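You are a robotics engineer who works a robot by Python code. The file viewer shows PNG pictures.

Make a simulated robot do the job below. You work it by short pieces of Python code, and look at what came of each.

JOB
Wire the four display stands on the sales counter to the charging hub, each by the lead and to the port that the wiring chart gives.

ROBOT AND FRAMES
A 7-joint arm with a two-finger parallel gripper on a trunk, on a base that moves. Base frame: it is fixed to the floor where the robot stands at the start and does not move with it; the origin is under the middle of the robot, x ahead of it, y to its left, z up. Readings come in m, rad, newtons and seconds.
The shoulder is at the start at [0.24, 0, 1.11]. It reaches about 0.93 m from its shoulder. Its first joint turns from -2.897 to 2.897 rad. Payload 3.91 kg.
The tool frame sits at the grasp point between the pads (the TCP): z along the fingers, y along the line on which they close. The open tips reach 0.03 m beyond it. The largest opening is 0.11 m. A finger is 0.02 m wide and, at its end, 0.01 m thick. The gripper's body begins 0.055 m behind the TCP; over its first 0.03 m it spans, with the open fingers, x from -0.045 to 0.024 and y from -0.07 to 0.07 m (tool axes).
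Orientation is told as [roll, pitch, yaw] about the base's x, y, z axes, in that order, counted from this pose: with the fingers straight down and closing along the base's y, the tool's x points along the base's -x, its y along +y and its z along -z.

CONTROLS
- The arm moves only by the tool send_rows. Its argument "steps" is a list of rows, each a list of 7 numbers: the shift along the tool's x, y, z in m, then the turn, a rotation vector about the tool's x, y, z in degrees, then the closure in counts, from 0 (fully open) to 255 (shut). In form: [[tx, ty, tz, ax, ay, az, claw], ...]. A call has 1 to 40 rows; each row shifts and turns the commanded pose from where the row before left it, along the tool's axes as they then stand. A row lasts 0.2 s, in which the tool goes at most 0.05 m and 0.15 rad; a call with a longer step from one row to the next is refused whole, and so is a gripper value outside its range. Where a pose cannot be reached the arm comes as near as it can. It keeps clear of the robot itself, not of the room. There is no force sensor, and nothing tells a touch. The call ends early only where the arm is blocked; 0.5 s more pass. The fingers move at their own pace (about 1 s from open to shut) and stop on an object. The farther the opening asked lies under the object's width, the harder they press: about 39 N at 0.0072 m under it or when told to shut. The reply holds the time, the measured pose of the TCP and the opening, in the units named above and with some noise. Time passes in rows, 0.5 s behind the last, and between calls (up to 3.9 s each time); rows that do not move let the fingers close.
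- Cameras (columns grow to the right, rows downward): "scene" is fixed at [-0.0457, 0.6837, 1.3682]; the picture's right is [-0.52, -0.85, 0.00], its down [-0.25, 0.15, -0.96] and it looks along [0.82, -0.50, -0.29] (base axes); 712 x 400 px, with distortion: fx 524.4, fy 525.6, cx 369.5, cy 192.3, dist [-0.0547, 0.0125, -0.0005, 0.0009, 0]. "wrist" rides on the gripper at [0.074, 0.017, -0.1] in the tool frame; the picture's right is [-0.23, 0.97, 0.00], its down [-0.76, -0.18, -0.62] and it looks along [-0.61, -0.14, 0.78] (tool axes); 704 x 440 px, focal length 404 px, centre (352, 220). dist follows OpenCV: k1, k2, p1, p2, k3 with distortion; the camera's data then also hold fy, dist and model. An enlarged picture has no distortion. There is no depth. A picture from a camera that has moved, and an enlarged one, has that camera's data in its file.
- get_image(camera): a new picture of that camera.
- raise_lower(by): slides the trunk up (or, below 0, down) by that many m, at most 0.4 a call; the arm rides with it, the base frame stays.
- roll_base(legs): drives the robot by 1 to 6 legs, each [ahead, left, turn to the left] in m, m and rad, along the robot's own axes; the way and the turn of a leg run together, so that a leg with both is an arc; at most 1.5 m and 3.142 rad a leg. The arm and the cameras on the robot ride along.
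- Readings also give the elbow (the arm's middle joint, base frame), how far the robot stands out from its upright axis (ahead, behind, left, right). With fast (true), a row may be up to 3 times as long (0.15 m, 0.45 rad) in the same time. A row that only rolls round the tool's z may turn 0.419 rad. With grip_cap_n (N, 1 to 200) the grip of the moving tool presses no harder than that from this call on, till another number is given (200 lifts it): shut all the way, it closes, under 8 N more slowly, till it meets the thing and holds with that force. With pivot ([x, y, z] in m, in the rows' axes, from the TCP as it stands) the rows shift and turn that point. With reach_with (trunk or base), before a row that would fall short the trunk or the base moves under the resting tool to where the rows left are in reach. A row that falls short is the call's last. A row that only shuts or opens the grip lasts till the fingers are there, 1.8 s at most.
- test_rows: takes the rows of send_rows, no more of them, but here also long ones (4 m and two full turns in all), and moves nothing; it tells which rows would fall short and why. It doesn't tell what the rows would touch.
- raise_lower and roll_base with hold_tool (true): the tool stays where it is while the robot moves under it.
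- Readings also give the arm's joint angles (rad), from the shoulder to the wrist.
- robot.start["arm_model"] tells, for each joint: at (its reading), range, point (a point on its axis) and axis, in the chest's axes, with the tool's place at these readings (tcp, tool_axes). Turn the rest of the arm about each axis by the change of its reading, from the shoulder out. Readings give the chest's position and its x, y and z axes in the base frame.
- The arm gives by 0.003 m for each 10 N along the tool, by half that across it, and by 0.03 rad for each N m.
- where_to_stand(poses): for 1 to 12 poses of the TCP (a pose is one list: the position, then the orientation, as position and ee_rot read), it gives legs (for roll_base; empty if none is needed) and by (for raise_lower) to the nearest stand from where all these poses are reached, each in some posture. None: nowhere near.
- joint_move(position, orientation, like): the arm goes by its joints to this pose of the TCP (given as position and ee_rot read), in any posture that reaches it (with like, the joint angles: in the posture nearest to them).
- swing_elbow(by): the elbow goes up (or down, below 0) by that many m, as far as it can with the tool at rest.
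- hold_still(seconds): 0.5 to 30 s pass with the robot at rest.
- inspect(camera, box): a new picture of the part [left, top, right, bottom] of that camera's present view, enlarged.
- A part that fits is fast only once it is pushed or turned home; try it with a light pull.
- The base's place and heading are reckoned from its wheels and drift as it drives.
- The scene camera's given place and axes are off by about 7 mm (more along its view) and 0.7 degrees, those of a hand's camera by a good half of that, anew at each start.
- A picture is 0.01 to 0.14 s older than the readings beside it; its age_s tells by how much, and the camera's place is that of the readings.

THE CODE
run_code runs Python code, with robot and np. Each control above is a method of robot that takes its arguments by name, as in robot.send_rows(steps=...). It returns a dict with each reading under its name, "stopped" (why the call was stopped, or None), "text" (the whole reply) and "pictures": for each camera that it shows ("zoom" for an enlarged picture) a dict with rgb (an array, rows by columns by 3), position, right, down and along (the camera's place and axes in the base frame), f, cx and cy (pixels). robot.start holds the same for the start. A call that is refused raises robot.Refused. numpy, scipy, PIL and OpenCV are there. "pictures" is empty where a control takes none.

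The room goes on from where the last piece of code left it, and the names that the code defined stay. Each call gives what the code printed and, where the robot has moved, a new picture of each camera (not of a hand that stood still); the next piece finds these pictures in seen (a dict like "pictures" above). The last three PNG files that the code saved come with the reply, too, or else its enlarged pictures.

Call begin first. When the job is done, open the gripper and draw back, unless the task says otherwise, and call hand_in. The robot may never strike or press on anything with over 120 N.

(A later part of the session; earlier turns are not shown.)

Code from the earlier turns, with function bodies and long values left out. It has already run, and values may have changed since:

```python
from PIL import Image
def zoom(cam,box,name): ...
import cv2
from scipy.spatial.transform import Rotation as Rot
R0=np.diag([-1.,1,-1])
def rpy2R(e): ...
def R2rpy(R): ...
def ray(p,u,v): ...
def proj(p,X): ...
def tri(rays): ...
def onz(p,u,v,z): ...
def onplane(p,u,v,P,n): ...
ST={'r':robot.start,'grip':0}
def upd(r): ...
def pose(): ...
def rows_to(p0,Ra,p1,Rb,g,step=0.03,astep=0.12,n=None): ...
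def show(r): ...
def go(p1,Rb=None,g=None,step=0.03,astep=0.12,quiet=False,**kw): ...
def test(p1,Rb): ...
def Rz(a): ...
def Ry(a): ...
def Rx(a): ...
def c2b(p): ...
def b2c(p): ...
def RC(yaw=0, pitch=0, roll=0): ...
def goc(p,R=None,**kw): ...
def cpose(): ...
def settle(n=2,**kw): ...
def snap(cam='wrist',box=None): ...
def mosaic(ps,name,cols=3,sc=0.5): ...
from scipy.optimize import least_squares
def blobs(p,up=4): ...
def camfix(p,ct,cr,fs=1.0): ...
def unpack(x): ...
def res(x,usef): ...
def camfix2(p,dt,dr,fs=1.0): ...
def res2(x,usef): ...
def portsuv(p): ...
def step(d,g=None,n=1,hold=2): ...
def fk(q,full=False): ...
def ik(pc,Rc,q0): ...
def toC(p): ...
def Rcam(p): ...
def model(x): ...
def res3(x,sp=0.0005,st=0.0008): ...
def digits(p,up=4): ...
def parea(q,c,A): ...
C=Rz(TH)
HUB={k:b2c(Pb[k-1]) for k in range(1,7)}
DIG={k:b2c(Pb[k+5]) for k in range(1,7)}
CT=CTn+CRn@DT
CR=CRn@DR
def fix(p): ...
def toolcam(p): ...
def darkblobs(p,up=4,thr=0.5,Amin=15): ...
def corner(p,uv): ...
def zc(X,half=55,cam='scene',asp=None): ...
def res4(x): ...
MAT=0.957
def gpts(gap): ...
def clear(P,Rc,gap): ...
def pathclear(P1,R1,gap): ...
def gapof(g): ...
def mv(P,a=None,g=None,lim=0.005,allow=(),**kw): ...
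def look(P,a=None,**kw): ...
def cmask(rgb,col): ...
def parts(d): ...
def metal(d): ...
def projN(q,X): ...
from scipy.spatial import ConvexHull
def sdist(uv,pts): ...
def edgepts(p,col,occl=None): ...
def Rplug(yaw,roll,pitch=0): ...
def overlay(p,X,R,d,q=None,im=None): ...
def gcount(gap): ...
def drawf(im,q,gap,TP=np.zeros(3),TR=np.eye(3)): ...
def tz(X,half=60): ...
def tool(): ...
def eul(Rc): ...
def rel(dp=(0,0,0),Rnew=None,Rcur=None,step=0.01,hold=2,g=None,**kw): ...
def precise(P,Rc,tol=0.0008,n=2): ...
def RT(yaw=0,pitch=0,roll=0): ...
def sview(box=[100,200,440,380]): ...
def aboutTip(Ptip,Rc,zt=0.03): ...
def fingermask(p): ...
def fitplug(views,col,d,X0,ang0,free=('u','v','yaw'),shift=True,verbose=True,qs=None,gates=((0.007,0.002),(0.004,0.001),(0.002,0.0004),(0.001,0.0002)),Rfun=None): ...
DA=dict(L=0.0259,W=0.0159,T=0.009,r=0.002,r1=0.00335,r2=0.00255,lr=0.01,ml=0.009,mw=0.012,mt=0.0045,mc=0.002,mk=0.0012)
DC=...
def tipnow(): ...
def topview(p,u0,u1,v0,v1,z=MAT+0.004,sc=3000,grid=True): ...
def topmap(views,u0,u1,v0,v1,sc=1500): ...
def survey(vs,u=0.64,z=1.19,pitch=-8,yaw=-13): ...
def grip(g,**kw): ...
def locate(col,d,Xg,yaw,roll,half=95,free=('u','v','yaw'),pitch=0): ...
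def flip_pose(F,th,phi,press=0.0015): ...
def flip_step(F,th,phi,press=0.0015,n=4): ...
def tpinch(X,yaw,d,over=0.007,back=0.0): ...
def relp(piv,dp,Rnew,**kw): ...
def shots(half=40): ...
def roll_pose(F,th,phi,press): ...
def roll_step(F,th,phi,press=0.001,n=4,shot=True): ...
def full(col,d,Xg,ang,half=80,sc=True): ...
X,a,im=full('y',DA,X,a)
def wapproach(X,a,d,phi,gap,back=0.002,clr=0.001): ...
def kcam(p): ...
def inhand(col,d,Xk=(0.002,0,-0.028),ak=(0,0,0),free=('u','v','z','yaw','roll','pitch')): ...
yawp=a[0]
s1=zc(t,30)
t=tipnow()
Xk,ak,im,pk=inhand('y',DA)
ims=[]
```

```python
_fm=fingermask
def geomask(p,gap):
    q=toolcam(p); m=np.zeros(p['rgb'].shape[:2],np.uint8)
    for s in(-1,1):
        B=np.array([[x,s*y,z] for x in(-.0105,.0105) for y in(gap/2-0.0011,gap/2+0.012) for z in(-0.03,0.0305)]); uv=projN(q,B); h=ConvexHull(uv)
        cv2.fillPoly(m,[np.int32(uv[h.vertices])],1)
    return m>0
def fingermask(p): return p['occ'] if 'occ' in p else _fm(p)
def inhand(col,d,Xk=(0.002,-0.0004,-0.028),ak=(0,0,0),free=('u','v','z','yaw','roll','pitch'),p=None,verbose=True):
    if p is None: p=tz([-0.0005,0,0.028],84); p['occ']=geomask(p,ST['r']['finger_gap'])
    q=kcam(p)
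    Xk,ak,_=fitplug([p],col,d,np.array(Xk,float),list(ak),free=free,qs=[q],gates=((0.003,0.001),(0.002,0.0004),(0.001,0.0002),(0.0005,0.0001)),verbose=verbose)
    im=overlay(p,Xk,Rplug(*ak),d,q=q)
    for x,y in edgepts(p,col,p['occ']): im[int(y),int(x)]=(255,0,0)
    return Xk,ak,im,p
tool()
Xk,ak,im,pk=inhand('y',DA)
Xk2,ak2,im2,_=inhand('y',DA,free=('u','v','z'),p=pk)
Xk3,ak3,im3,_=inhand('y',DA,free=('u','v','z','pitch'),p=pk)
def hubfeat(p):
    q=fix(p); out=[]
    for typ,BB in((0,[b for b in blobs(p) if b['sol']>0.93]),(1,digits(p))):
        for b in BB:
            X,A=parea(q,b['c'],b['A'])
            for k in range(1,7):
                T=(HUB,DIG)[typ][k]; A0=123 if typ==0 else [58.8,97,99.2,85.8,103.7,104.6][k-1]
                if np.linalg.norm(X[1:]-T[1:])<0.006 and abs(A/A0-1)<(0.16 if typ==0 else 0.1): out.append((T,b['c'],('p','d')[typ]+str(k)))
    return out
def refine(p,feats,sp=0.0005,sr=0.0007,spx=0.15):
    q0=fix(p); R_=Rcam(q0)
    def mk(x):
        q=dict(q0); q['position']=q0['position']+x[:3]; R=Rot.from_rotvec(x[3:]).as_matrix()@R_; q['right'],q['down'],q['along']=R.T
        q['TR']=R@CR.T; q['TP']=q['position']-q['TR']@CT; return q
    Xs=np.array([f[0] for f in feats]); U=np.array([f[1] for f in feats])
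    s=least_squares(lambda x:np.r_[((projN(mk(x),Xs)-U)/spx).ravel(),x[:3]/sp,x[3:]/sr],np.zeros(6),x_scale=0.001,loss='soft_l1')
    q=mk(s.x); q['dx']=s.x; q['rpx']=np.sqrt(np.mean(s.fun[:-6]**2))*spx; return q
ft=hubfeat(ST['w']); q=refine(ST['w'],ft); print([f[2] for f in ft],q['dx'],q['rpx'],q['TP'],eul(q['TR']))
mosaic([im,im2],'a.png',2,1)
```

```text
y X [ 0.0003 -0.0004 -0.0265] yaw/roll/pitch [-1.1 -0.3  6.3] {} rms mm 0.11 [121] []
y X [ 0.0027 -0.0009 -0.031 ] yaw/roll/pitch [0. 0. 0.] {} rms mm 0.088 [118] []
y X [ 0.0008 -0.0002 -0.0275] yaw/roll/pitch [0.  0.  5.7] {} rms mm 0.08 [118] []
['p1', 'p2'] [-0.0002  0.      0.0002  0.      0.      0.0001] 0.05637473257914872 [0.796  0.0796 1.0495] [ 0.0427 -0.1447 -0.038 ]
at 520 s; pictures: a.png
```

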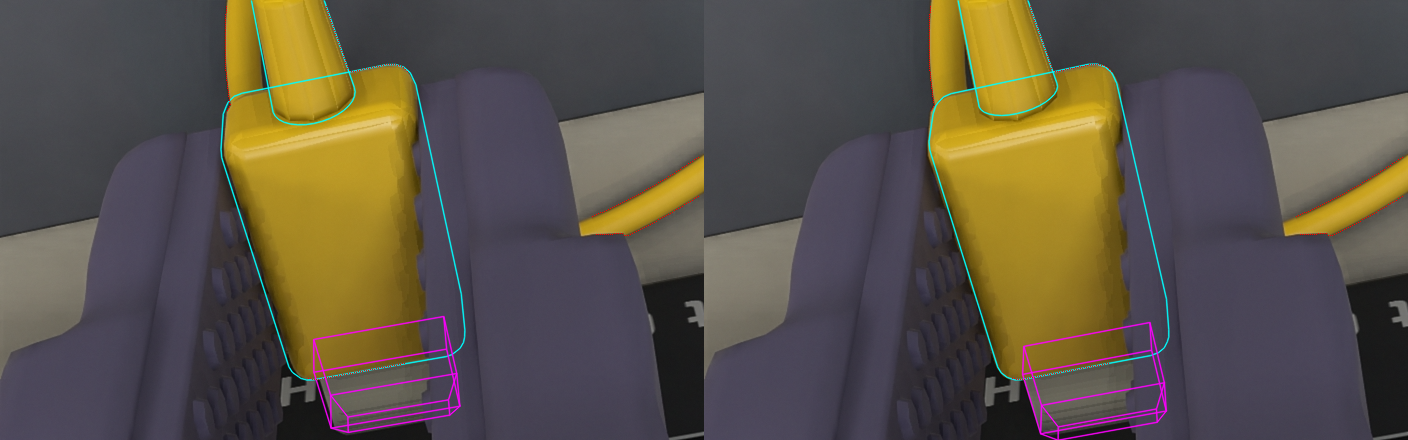

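```python
def k2c(q,Xk,ak):
    RK=q['TR']@R0; return q['TP']+RK@Xk,RK@Rplug(*ak)
def gam(im,g=0.6): return np.uint8(255*(im/255.)**g)
def big(im,c,h=110,s=3):
    x,y=int(c[0]),int(c[1]); return cv2.resize(im[max(0,y-h*2//3):y+h*2//3,max(0,x-h):x+h],None,fx=s,fy=s,interpolation=cv2.INTER_CUBIC)
Xw,Rw=k2c(q,Xk3,ak3); ps=zc(Xw,26)
mosaic([gam(ps['rgb']),overlay(ps,*k2c(q,Xk3,ak3),DA,im=gam(ps['rgb'])),overlay(ps,*k2c(q,Xk2,ak2),DA,im=gam(ps['rgb']))],'a.png',2,1)
```

```text
at 520 s; pictures: a.png
```

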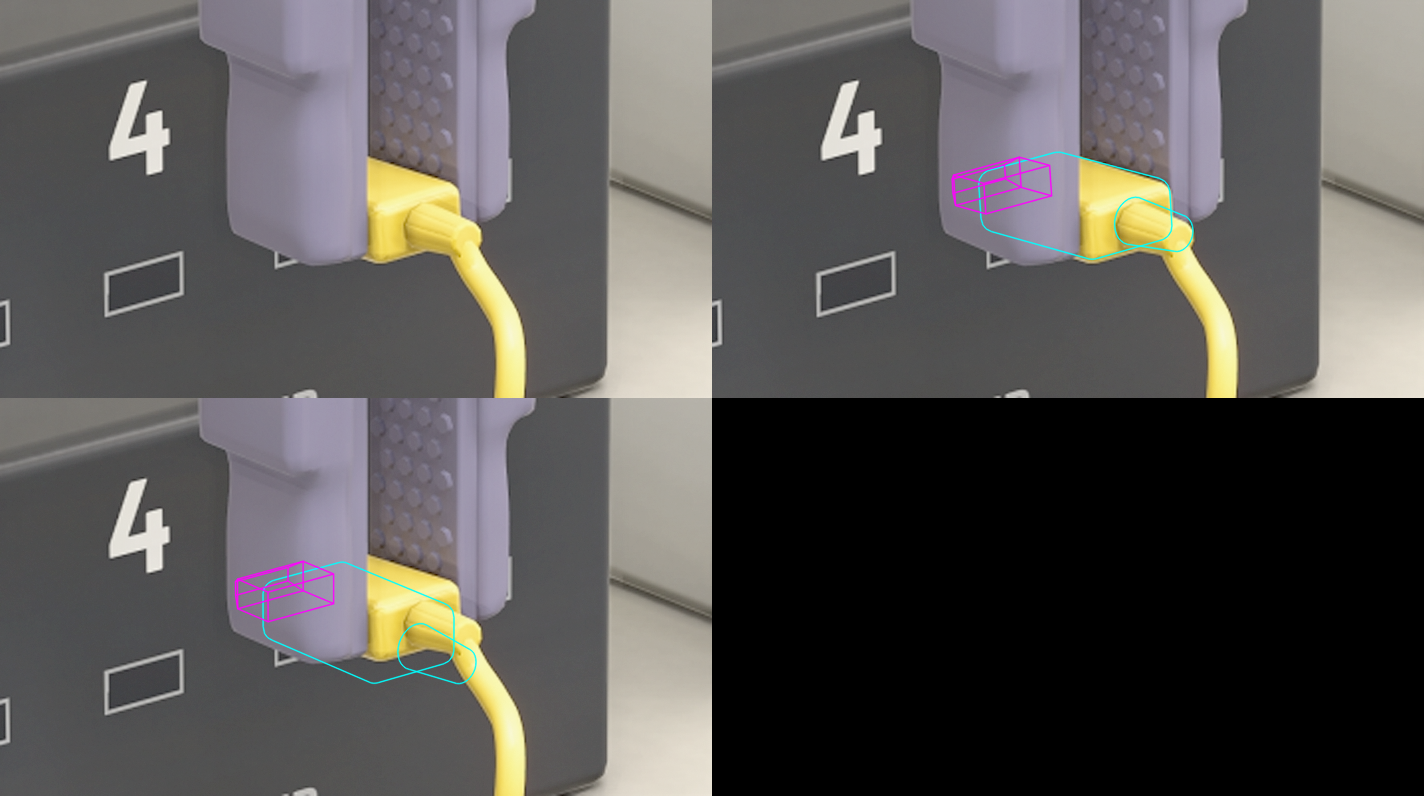

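```python
def sceneK(ps,q):
    s=fix(ps); RK=q['TR']@R0; o=dict(s); o['position']=RK.T@(s['position']-q['TP']); o['right'],o['down'],o['along']=(RK.T@Rcam(s)).T; return o
def nearmask(p,qk,gap):
    m=np.zeros(p['rgb'].shape[:2],np.uint8); s=1 if qk['position'][1]>0 else -1
    B=np.array([[x,s*y,z] for x in(-.0115,.0115) for y in(gap/2-0.0016,gap/2+0.012) for z in(0.03,-0.0305)]); uv=projN(qk,B); h=ConvexHull(uv)
    cv2.fillPoly(m,[np.int32(uv[h.vertices])],1); return m>0
def jointfit(col,d,Xk,ak,views,qs,free=('u','v','z','yaw','roll','pitch'),sh=0.0005,prior=dict(v=0.0003,yaw=0.7,roll=1.0)):
    E=[edgepts(p,col,p['occ']) for p in views]; nv=len(views); x0=np.r_[Xk,ak]; nm=['u','v','z','yaw','roll','pitch']
    b,rl=parts(d)
    def sd(x,i,pts):
        X=x[:3]*1e-3;R=Rplug(*x[3:6]); q=qs[i]; sc=np.linalg.norm(X-q['position'])/q['f']
        if i>0: pts=pts+x[4+2*i:6+2*i]*1e-3/sc
        s1=sdist(projN(q,b@R.T+X),pts);s2=sdist(projN(q,rl@R.T+X),pts)
        e=projN(q,np.array([X+R[:,0]*(-d['L']/2-d['lr']*.7),X+R[:,0]*.01,X])); 
        return np.minimum(s1,s2)*sc,((pts-e[0])@(e[1]-e[2])>0)
    x=np.r_[np.array(Xk)*1e3,ak,np.zeros(2*(nv-1))]
    for gate,fs in((0.0025,0.0008),(0.0015,0.0004),(0.0008,0.0003),(0.0004,0.00025)):
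        sel=[]
        for i in range(nv):
            s_,okk=sd(x,i,E[i]); sel.append((np.abs(s_)<gate*(1 if i==0 else 1.5))&okk)
        def f(x):
            r=np.concatenate([sd(x,i,E[i][sel[i]])[0]/fs/(1 if i==0 else 2) for i in range(nv)]); r=np.sign(r)*np.sqrt(2*(np.sqrt(1+(2*r)**2)-1))/2
            return np.r_[r,x[6:]*1e-3/sh,(x[1]+0.3)*1e-3/prior['v'],x[3]/prior['yaw'],x[4]/prior['roll'],x[5]/15]
        s=least_squares(f,x); x=s.x
    cov=np.linalg.inv(s.jac.T@s.jac); L=d['L']/2+d['ml']; J=np.zeros(len(x)); J[2]=1;J[5]=-L*1e3*np.pi/180
    Xk,ak=x[:3]*1e-3,x[3:6]; print('inhand',np.round(x[:3],1),np.round(ak,1),'shift',np.round(x[6:],1),'n',[int(k.sum()) for k in sel],'tip',np.round((Xk+Rplug(*ak)[:,0]*L)*1e3,1),'sd tipz',np.sqrt(J@cov@J).round(2))
    return Xk,ak
def meas():
    tool(); ft=FEAT(ST['w']); 
    q=refine(ST['w'],ft) if len(ft) else fix(ST['w']); q['nf']=[f[2] for f in ft]; return q
FEAT=hubfeat
H=dict(col='y',d=DA,Xk=Xk3,ak=ak3,port=HUB[4])
def handfit(q,scene=True,**kw):
    gap=ST['r']['finger_gap']; p=tz([-0.0005,0,0.028],84); p['occ']=geomask(p,gap); views=[p];qs=[kcam(p)]
    if scene:
        ps=zc(k2c(q,H['Xk'],H['ak'])[0],26); qk=sceneK(ps,q); ps['occ']=nearmask(ps,qk,gap); views.append(ps);qs.append(qk)
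    H['Xk'],H['ak']=jointfit(H['col'],H['d'],H['Xk'],H['ak'],views,qs,**kw); ims=[]
    for p,qq in zip(views,qs):
        im=overlay(p,H['Xk'],Rplug(*H['ak']),H['d'],q=qq,im=gam(p['rgb'],0.75)); ims.append(im)
    return ims
def tippose(q):
    X,R=k2c(q,H['Xk'],H['ak']); return X+R[:,0]*(H['d']['L']/2+H['d']['ml']),R
def report(q,tag=''):
    t,R=tippose(q); e=t-H['port']; an=np.degrees(Rot.from_matrix(R).as_euler('xyz'))
    print(tag,'tip-port mm',np.round(e*1e3,2),'roll/pitch/yaw',np.round(an,1),q.get('nf'),'gap',ST['r']['finger_gap']); return e,R
def tipk(): return R0@(H['Xk']+Rplug(*H['ak'])[:,0]*(H['d']['L']/2+H['d']['ml']))
def align(q,du,ang=True,step=0.004):
    t,R=tippose(q); Rn=(R.T@q['TR']) if ang else q['TR']
    Rn=Rn@q['TR'].T@(C.T@pose()[1])
    return relp(tipk(),H['port']+[du,0,0]-t,Rn,step=step)
q=meas(); report(q); align(q,-0.014); q=meas(); report(q)
ims=handfit(q); report(q); mosaic(ims,'a.png',2,1)
```

```text
tip-port mm [-31.57   1.44  25.74] roll/pitch/yaw [ 0.   5.5 -0. ] ['p1', 'p2'] gap 0.0147
 tip-port mm [-13.71  -0.47   0.91] roll/pitch/yaw [ 0.3 -0.2  0. ] ['p1', 'p2', 'p3', 'p6'] gap 0.0147
inhand [  1.3  -0.5 -28.3] [-0.3 -0.4  4.2] shift [-0.2  0.2] n [160, 85] tip [ 23.2  -0.6 -29.9] sd tipz 0.25
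 tip-port mm [-13.18  -0.88   0.69] roll/pitch/yaw [-0.1 -1.7 -0.3] ['p1', 'p2', 'p3', 'p6'] gap 0.0147
at 522 s; pictures: scene, wrist, a.png
```

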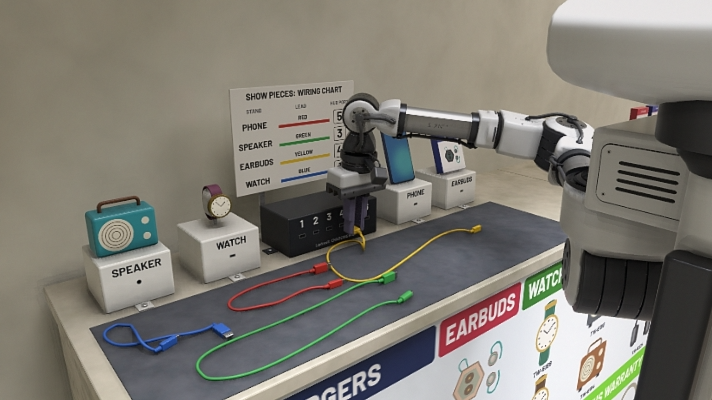

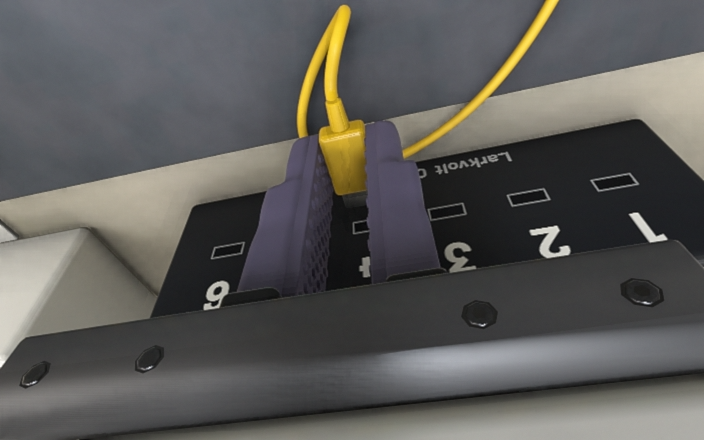

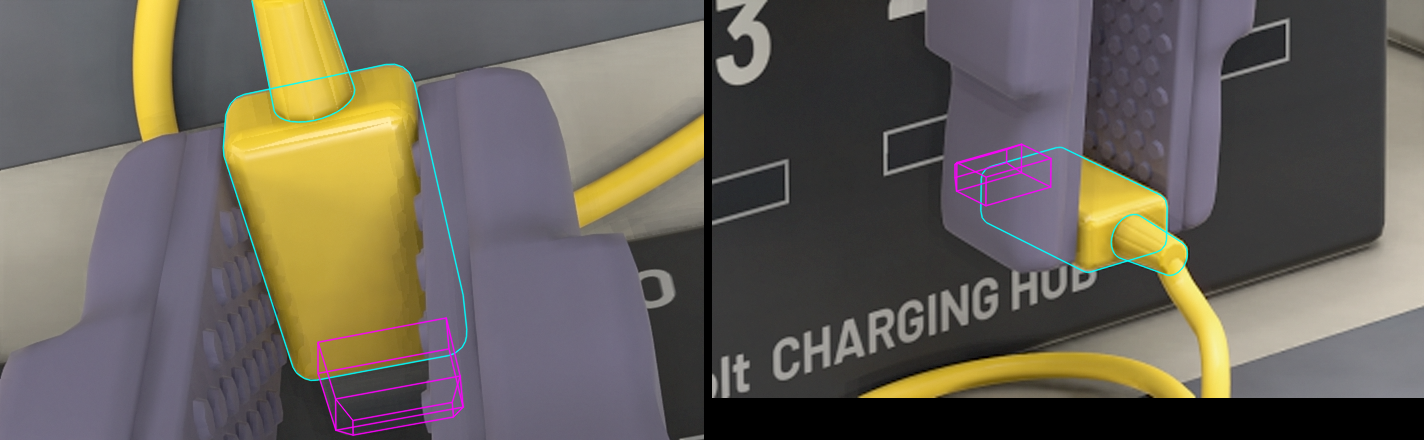

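```python
def portview(q,half=60):
    p=tz([-0.016,0,0.028],half); qq=dict(q); qq.update(f=p['f'],cx=p['cx']-.5,cy=p['cy']-.5)
    im=overlay(p,*k2c(q,H['Xk'],H['ak']),H['d'],q=qq,im=gam(p['rgb'],0.6))
    w,h=H.get('pw',(0.0063,0.0026)); cv2.polylines(im,[np.int32(8*projN(qq,H['port']+np.array([[0,w,h],[0,-w,h],[0,-w,-h],[0,w,-h]])))],True,(0,255,0),1,cv2.LINE_AA,3)
    return im
align(q,-0.006); q=meas(); report(q)
for i in range(4):
    align(q,-0.0025,ang=False,step=0.001); q=meas(); e,_=report(q)
    if np.abs(e[1:]).max()<0.0004: break
Image.fromarray(portview(q)).save('a.png')
```

```text
tip-port mm [-5.74  0.12 -0.81] roll/pitch/yaw [-0.2 -0.1  0.1] ['p1', 'p2', 'p6'] gap 0.0147
 tip-port mm [-3.27  0.46  0.63] roll/pitch/yaw [-0.2 -0.2  0.1] ['p1', 'p2', 'p6'] gap 0.0147
 tip-port mm [-3.32  0.39  0.64] roll/pitch/yaw [-0.2 -0.2  0.1] ['p1', 'p2', 'p6'] gap 0.0147
 tip-port mm [-1.77 -1.06 -0.53] roll/pitch/yaw [-0.1 -0.2  0.1] ['p1', 'p2', 'p3', 'p6', 'd1', 'd2', 'd6'] gap 0.0147
 tip-port mm [-1.97  0.44  0.65] roll/pitch/yaw [-0.2 -0.1  0.1] ['p1', 'p2', 'p6'] gap 0.0147
at 527 s; pictures: scene, wrist, a.png
```

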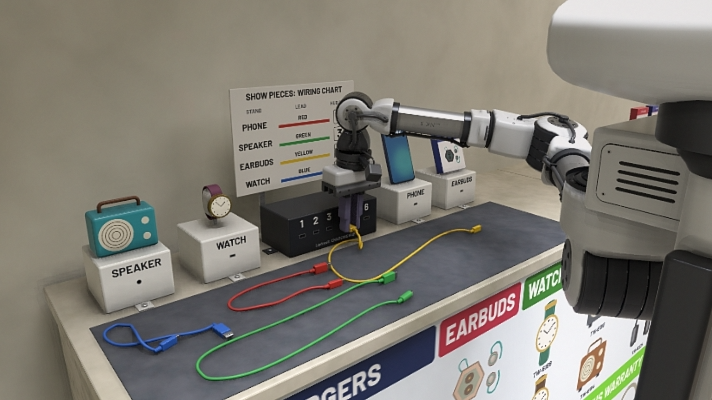

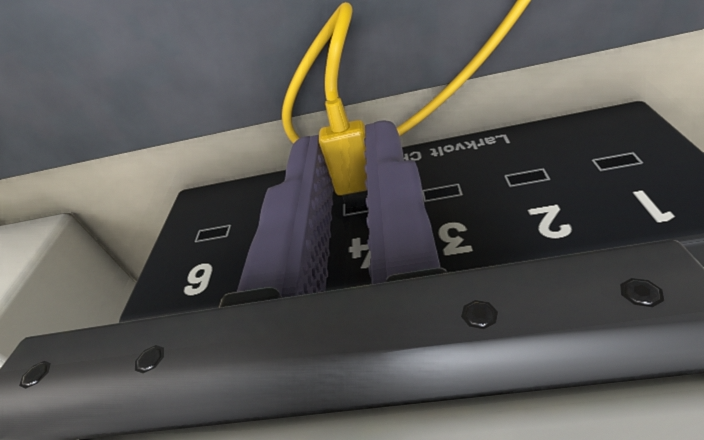

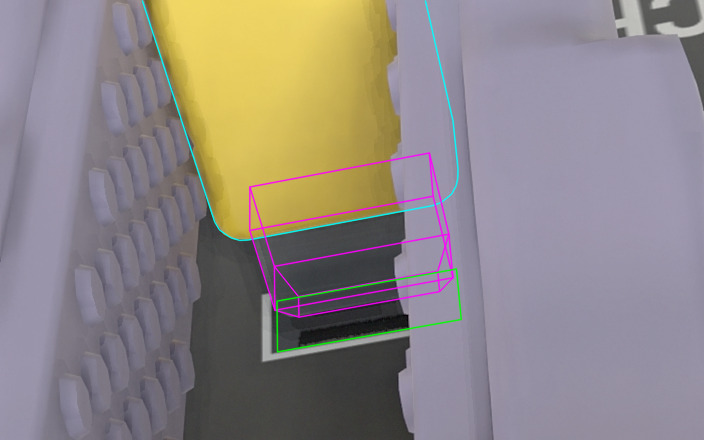

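```python
p=tz([-0.021,0,0.029],40); im=gam(p['rgb'],0.5); qq=dict(q); qq.update(f=p['f'],cx=p['cx']-.5,cy=p['cy']-.5)
mosaic([im,overlay(p,*k2c(q,H['Xk'],H['ak']),H['d'],q=qq,im=im.copy())],'a.png',2,1)
```

```text
at 527 s; pictures: a.png
```

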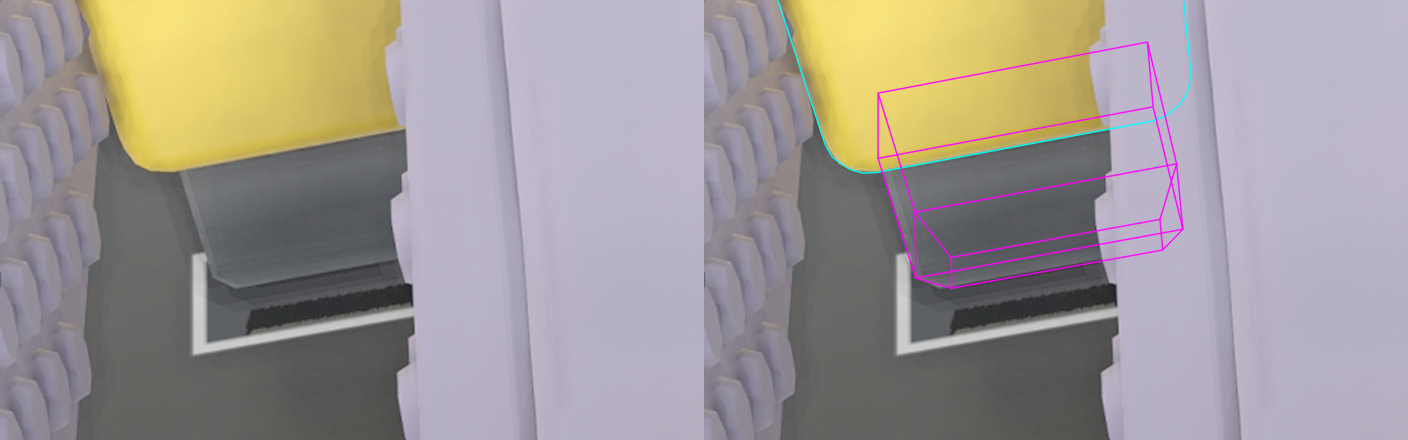

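```python
rel([0.004,-0.0002,-0.0003],step=0.001); q=meas(); report(q)
rel([0.003,0,0],step=0.001); q=meas(); e,_=report(q)
im=portview(q)
mosaic([im,zc(H['port'],26)],'a.png',2,1)
```

```text
tip-port mm [1.94 0.32 0.26] roll/pitch/yaw [-0.2  0.2  0.2] ['p1', 'p2', 'p6'] gap 0.0147
 tip-port mm [2.5  0.14 0.15] roll/pitch/yaw [-0.1  0.1  0.2] ['p1', 'p2', 'p3', 'p6', 'd6'] gap 0.0147
at 529 s; pictures: scene, wrist, a.png
```

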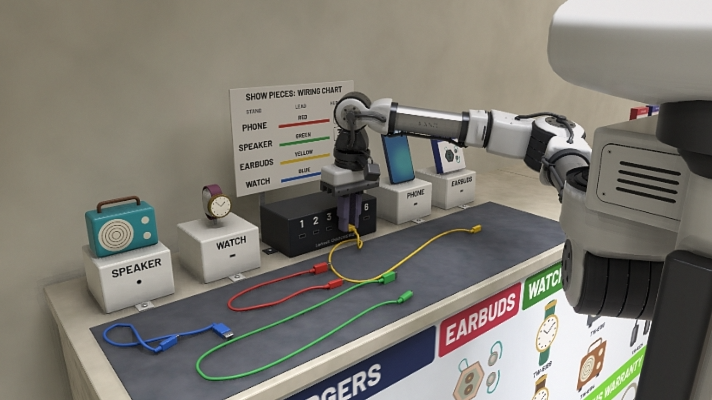

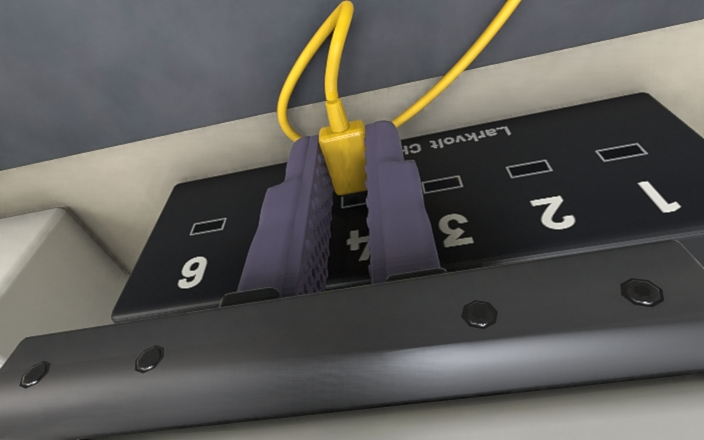

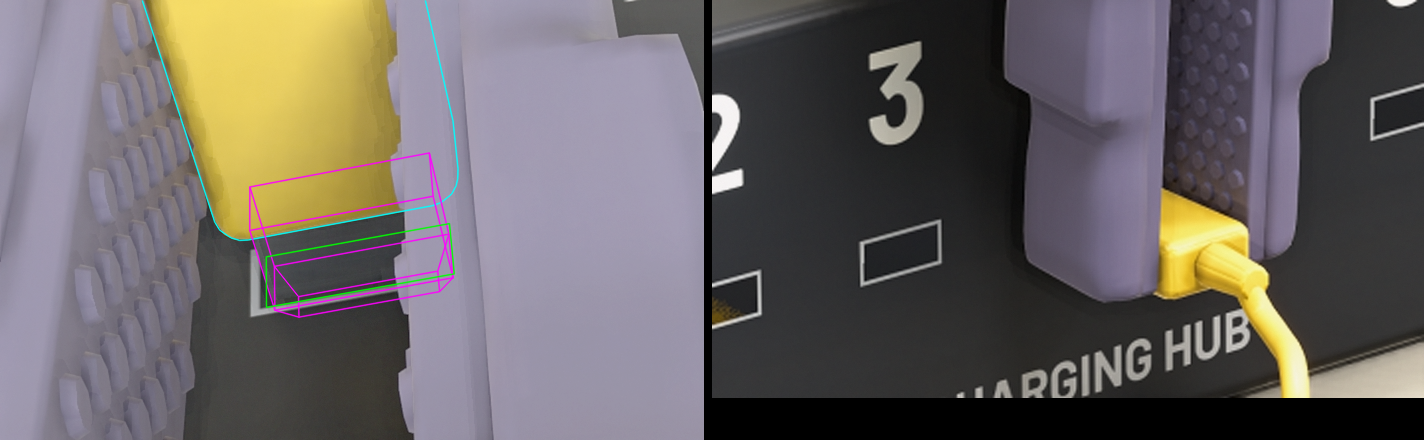

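```python
cmd=0.005
for i in range(5):
    rel([0.0015,0,0],step=0.00075); cmd+=0.0015; q=meas(); e,_=report(q,'cmd %.1f'%(cmd*1e3))
    if cmd-e[0]>0.006: break
mosaic([portview(q),zc(H['port'],26)],'a.png',2,1)
```

```text
cmd 6.5 tip-port mm [3.6  0.12 0.2 ] roll/pitch/yaw [-0.2  0.4  0.2] ['p1', 'p2', 'p3', 'p6'] gap 0.0147
cmd 8.0 tip-port mm [4.14 0.17 0.16] roll/pitch/yaw [-0.2  0.4  0.2] ['p1', 'p2', 'p3', 'p6', 'd1', 'd2', 'd6'] gap 0.0147
cmd 9.5 tip-port mm [4.81 0.17 0.16] roll/pitch/yaw [-0.3  0.5  0.1] ['p1', 'p2', 'p3', 'p6', 'd1', 'd6'] gap 0.0147
cmd 11.0 tip-port mm [6.85 0.13 0.16] roll/pitch/yaw [-0.2  0.3  0.2] ['p1', 'p2', 'p3', 'p6', 'd6'] gap 0.0147
cmd 12.5 tip-port mm [8.49 0.13 0.14] roll/pitch/yaw [-0.2  0.7  0.1] ['p1', 'p2', 'p3', 'p6'] gap 0.0147
at 534 s; pictures: scene, wrist, a.png
```

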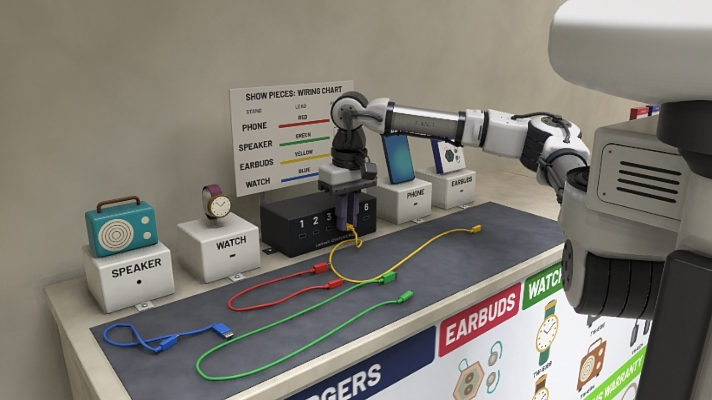

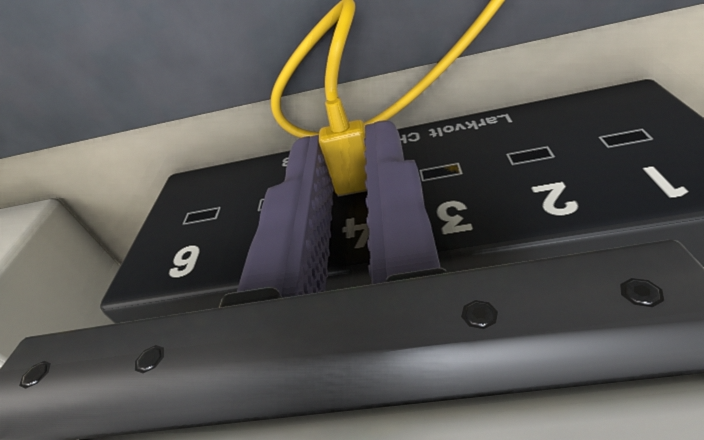

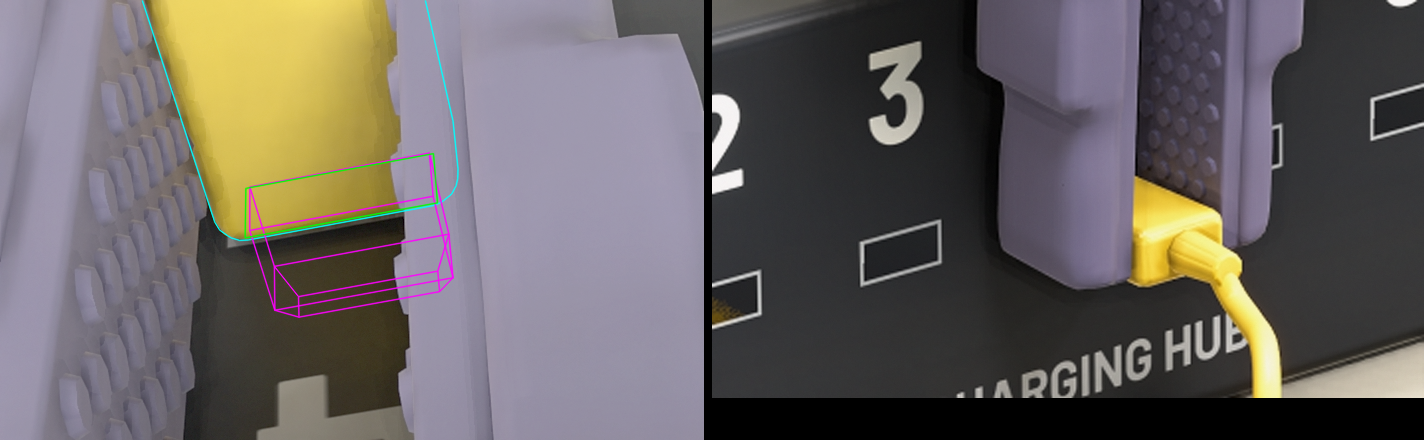

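```python
for i in range(2):
    rel([0.0013,0,0],step=0.00075); cmd+=0.0013; q=meas(); e,_=report(q,'cmd %.1f'%(cmd*1e3))
ims=[portview(q)]
for d in(0.003,0.003,0.0012):
    rel([-d,0,0],step=0.001); cmd-=d; q=meas(); e,_=report(q,'cmd %.1f'%(cmd*1e3))
mosaic(ims+[portview(q)],'a.png',2,1)
```

```text
cmd 13.8 tip-port mm [9.09 0.16 0.17] roll/pitch/yaw [-0.1  0.9  0.1] ['p1', 'p2', 'p3', 'p6'] gap 0.0147
cmd 15.1 tip-port mm [9.13 0.17 0.16] roll/pitch/yaw [-0.1  1.   0.2] ['p1', 'p2', 'p3', 'p6'] gap 0.0147
cmd 12.1 tip-port mm [9.13 0.17 0.17] roll/pitch/yaw [-0.   0.4  0.1] ['p1', 'p2', 'p3', 'p6', 'd6'] gap 0.0147
cmd 9.1 tip-port mm [9.08 0.15 0.22] roll/pitch/yaw [ 0.2 -0.1  0.2] ['p1', 'p2', 'p3', 'p6', 'd1', 'd6'] gap 0.0147
cmd 7.9 tip-port mm [9.09 0.09 0.24] roll/pitch/yaw [ 0.2 -0.4  0.2] ['p1', 'p2', 'p3', 'p6'] gap 0.0147
at 539 s; pictures: scene, wrist, a.png
```

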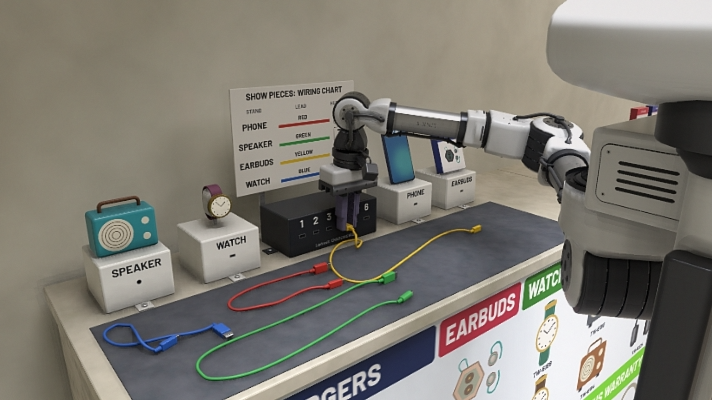

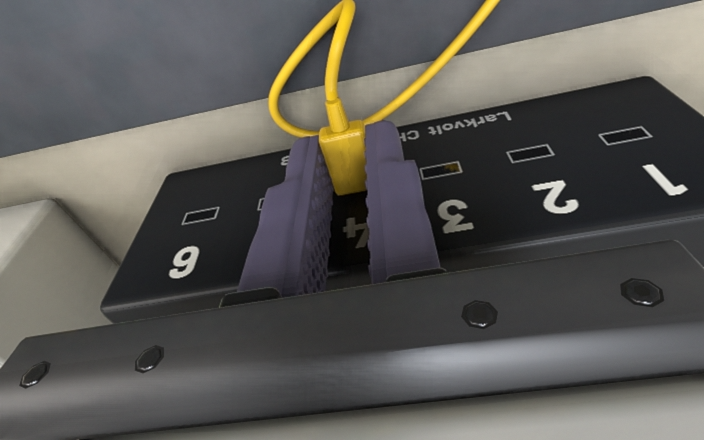

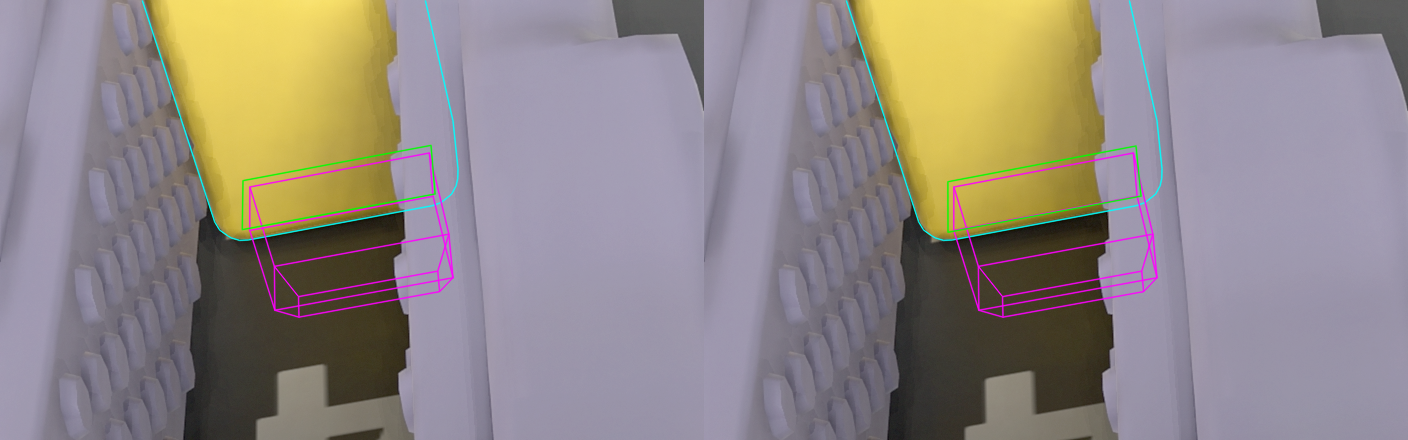

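```python
rel([0.001,0,0],step=0.001); grip(gcount(0.023)); rel([-0.002,0,0.03],step=0.005); rel([-0.02,0,0.02]); grip(gcount(0.06))
q=meas(); Xs=HUB[4]+[-0.013,0,0]
p=zc(Xs,80,'wrist'); qq=dict(q); qq.update(f=p['f'],cx=p['cx']-.5,cy=p['cy']-.5)
X,a,_=fitplug([p],'y',DA,Xs,[0,0,0],free=('u','v'),qs=[qq]); print('body front to face mm',(0.8503-X[0]-DA['L']/2)*1e3)
mosaic([overlay(p,X,Rplug(*a),DA,q=qq),zc(Xs,40)],'a.png',2,1)
```

```text
gap [0.0227, 0.0227]
gap [0.0598, 0.0598]
y X [0.8376 0.078  0.9942] yaw/roll/pitch [0. 0. 0.] {} rms mm 0.155 [350] []
body front to face mm -0.2550184922008696
at 546 s; pictures: scene, wrist, a.png
```

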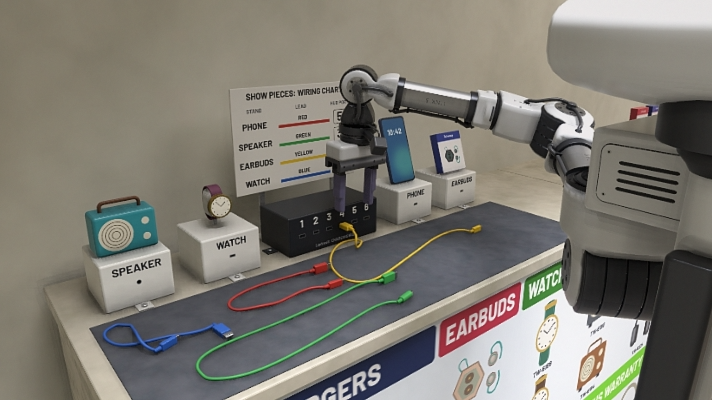

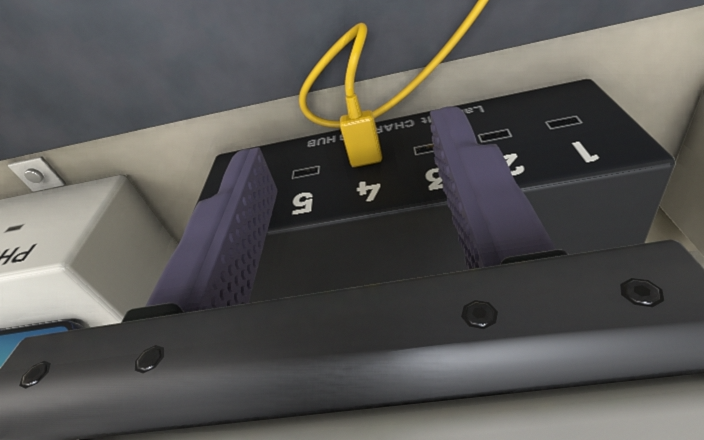

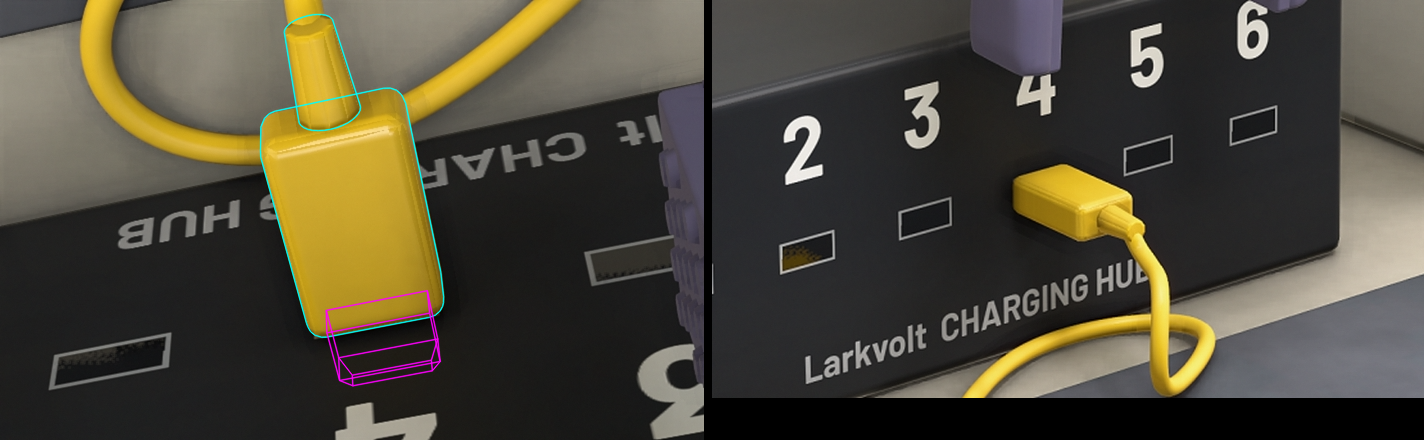

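```python
mv([0.76,0.03,1.09],(-20,0,0)); mv([0.715,-0.17,1.05],(-87,0,0),g=gcount(0.04))
look([0.711,-0.179,1.02],(-87,0,0))
X,a,im=locate('y',DC,[0.711,-0.179,MAT+0.006],-87,90)
def start_roll(X,a,d,sg,off=0.002,press=0.0025):
    F=dict(d=d,sg=sg,yaw=a[0],X=X,off=off)
    for th,phi in((0,13),(25,13),(45,8),(90,0)):
        w=[(k,round(v,4)) for k,v in sorted(clear(*roll_pose(F,th,phi,0.001),0).items(),key=lambda a:a[1]) if k[0]!='finger' or k[1]!='mat'][:1]
        if w[0][1]<0.006: raise RuntimeError(w)
    grip(255)
    P,Rt=roll_pose(F,0,13,-0.016); mv(P,Rt); settle()
    P,Rt=roll_pose(F,0,13,-0.008); rel(P-tool()[0],Rt,step=0.004); precise(P,Rt,n=1); F['st']=(0,13,-0.008)
    ims=[roll_step(F,0,13,press,n=4)]
    for th,phi in((20,13),(35,11)): ims.append(roll_step(F,th,phi,press))
    return F,ims
F,ims=start_roll(X,a,DC,-1)
mosaic([im]+ims,'a.png',2,0.8)
```

```text
y X [ 0.7104 -0.1788  0.963 ] yaw/roll/pitch [-87.4  90.    0. ] {} rms mm 0.111 [323] []
gap [0.0002, 0.0002]
tool [ 0.7166 -0.1781  1.0066] [-13.13   0.24 -87.41] err mm [-0.7  0.5  0.6]
th 0 tool err mm [-0.1 -1.2  2.1] None
th 20 tool err mm [-0.3 -0.9  1.7] None
th 35 tool err mm [ 1.6 -1.   2.9] None
at 560 s; pictures: scene, wrist, a.png
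```

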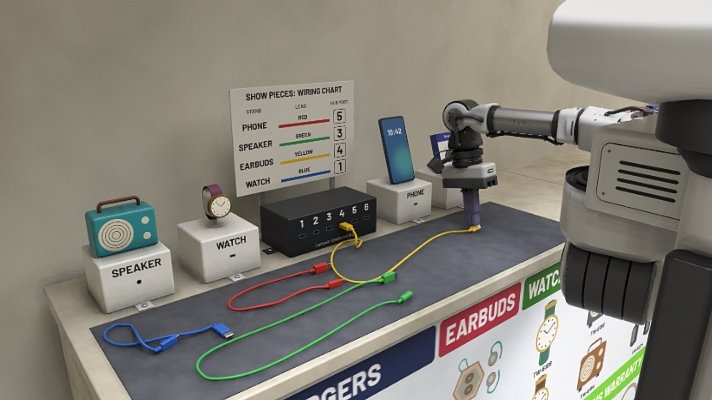

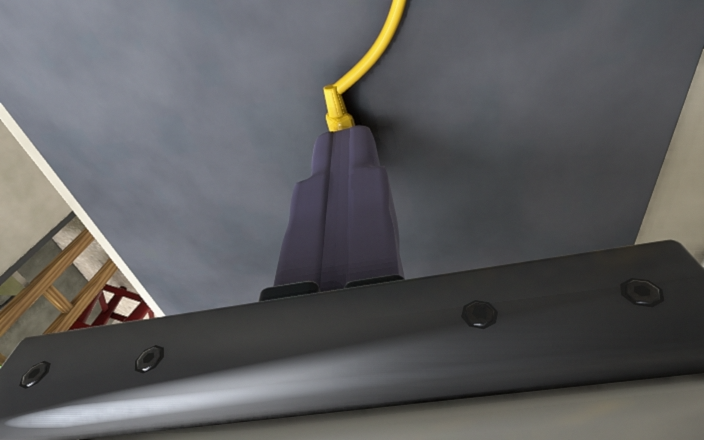

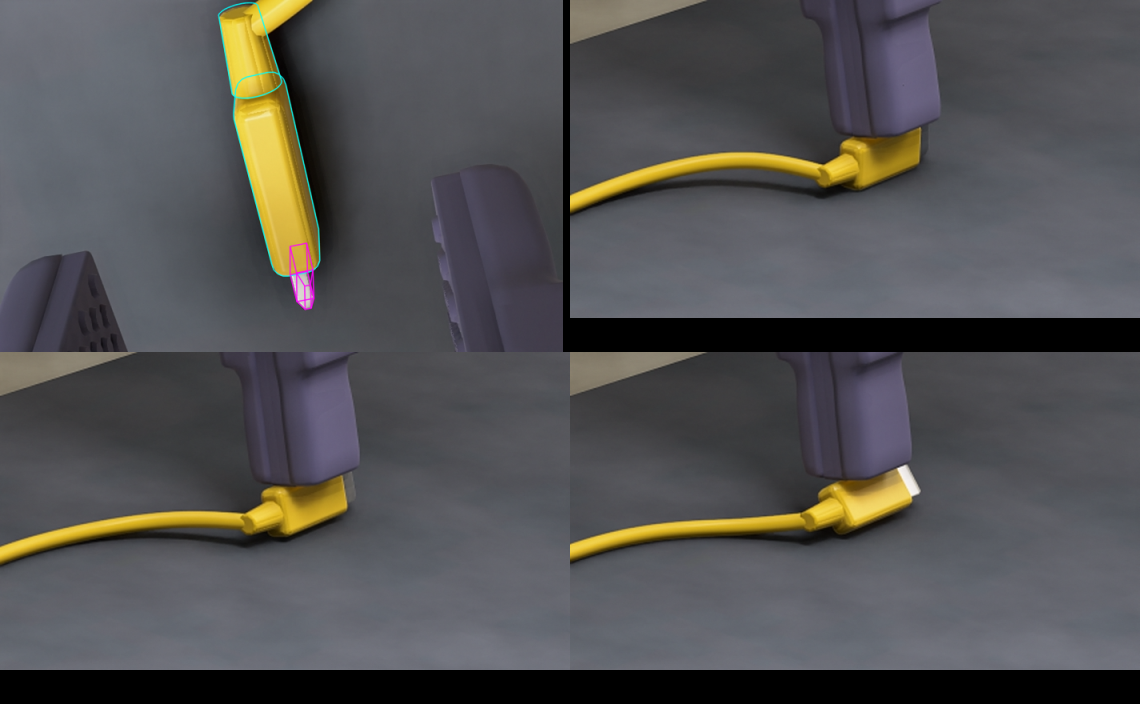

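```python
def finish_roll(F,col,hold=60,press=0.0022):
    ims=[]
    for th,phi in((55,6),(72,2),(90,0)): ims.append(roll_step(F,th,phi,press))
    for i in range(int(hold//30)): upd(robot.hold_still(seconds=30))
    rel([0,0,0.012],step=0.002); sdir=-F['sg']*RT(F['yaw'])[:,1]
    Xg=np.r_[(F['X']+sdir*F['d']['W']*0.45)[:2],MAT+F['d']['W']*0.44]
    t=tipnow(); rel(np.r_[(Xg-t)[:2],0.013]); grip(gcount(0.04))
    X,a,im=full(col,F['d'],Xg,[F['yaw'],-F['sg']*30,0]); return X,a,ims[1:]+im
X,a,ims=finish_roll(F,'y'); mosaic(ims,'a.png',2,0.8)
```

```text
th 55 tool err mm [ 1.5 -0.5  0.7] None
th 72 tool err mm [ 0.5 -0.7 -0.2] None
th 90 tool err mm [-0.3 -1.   2.2] None
gap [0.04, 0.04]
y X [ 0.7187 -0.1772  0.9629] yaw/roll/pitch [-88.2  28.5  -0. ] {} rms mm 0.08 [392, 147] [ 0.4 -0. ]
at 628 s; pictures: scene, wrist, a.png
```

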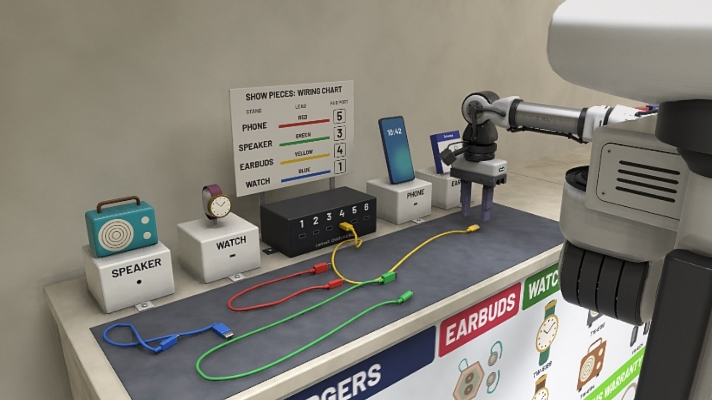

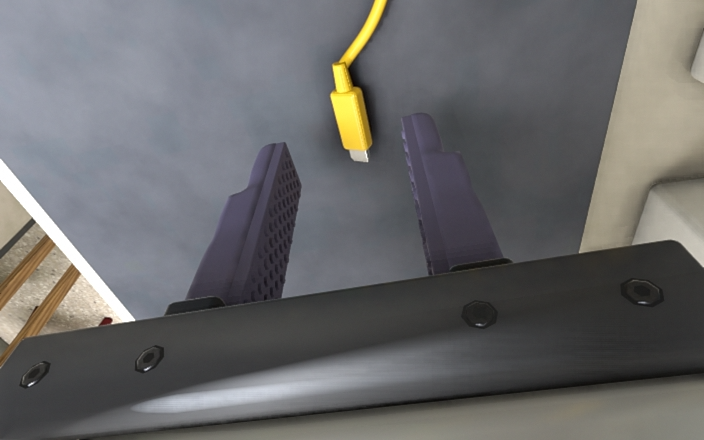

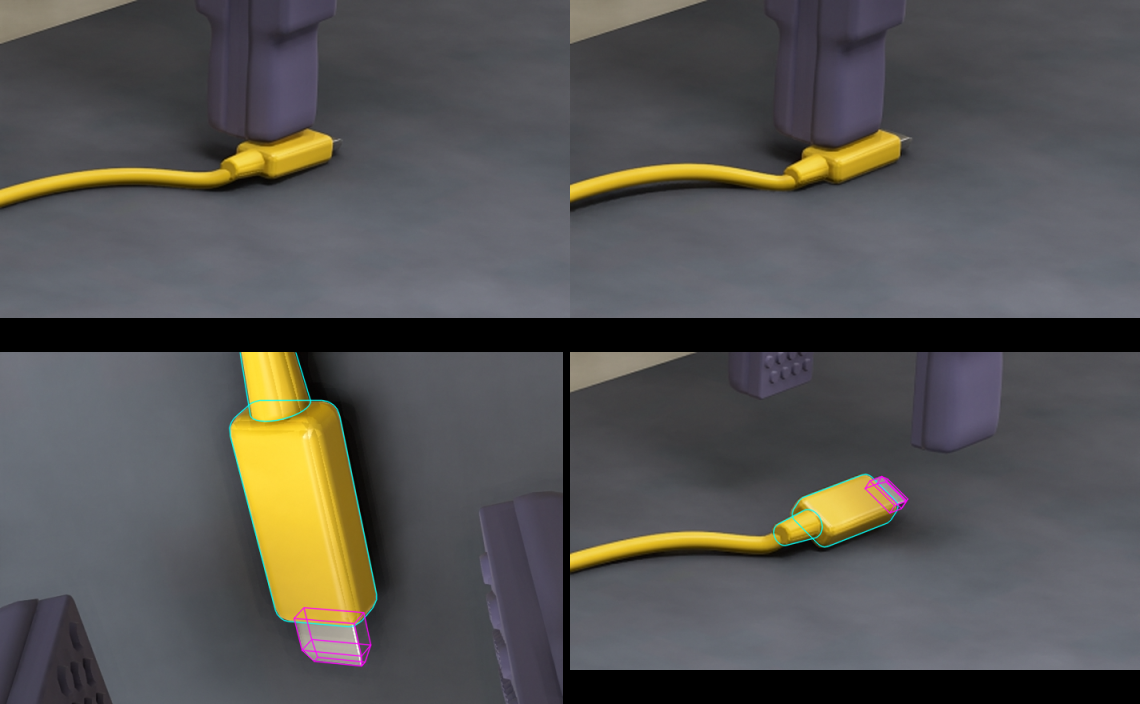

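```python
P,Rt=wapproach(X,a,DC,15,0.017,back=0.002,clr=0.0005)
ims=[tz([0,0,0.03],70),zc(X,30)]
grip(255,grip_cap_n=4); ims+=[tz([0,0,0.03],70),zc(X,30)]
mosaic(ims,'a.png',2,0.8)
```

```text
tip below centre mm 1.2
gap [0.0169, 0.0169]
tool [ 0.7068 -0.1765  1.0065] [ 15.04   0.   -87.86] err mm [ 0.5  1.  -1.2]
tool [ 0.7097 -0.1754  0.9922] [ 14.89   0.08 -87.9 ] err mm [ 1.5  0.  -1.5]
gap [0.0123, 0.0123]
at 636 s; pictures: scene, wrist, a.png
```

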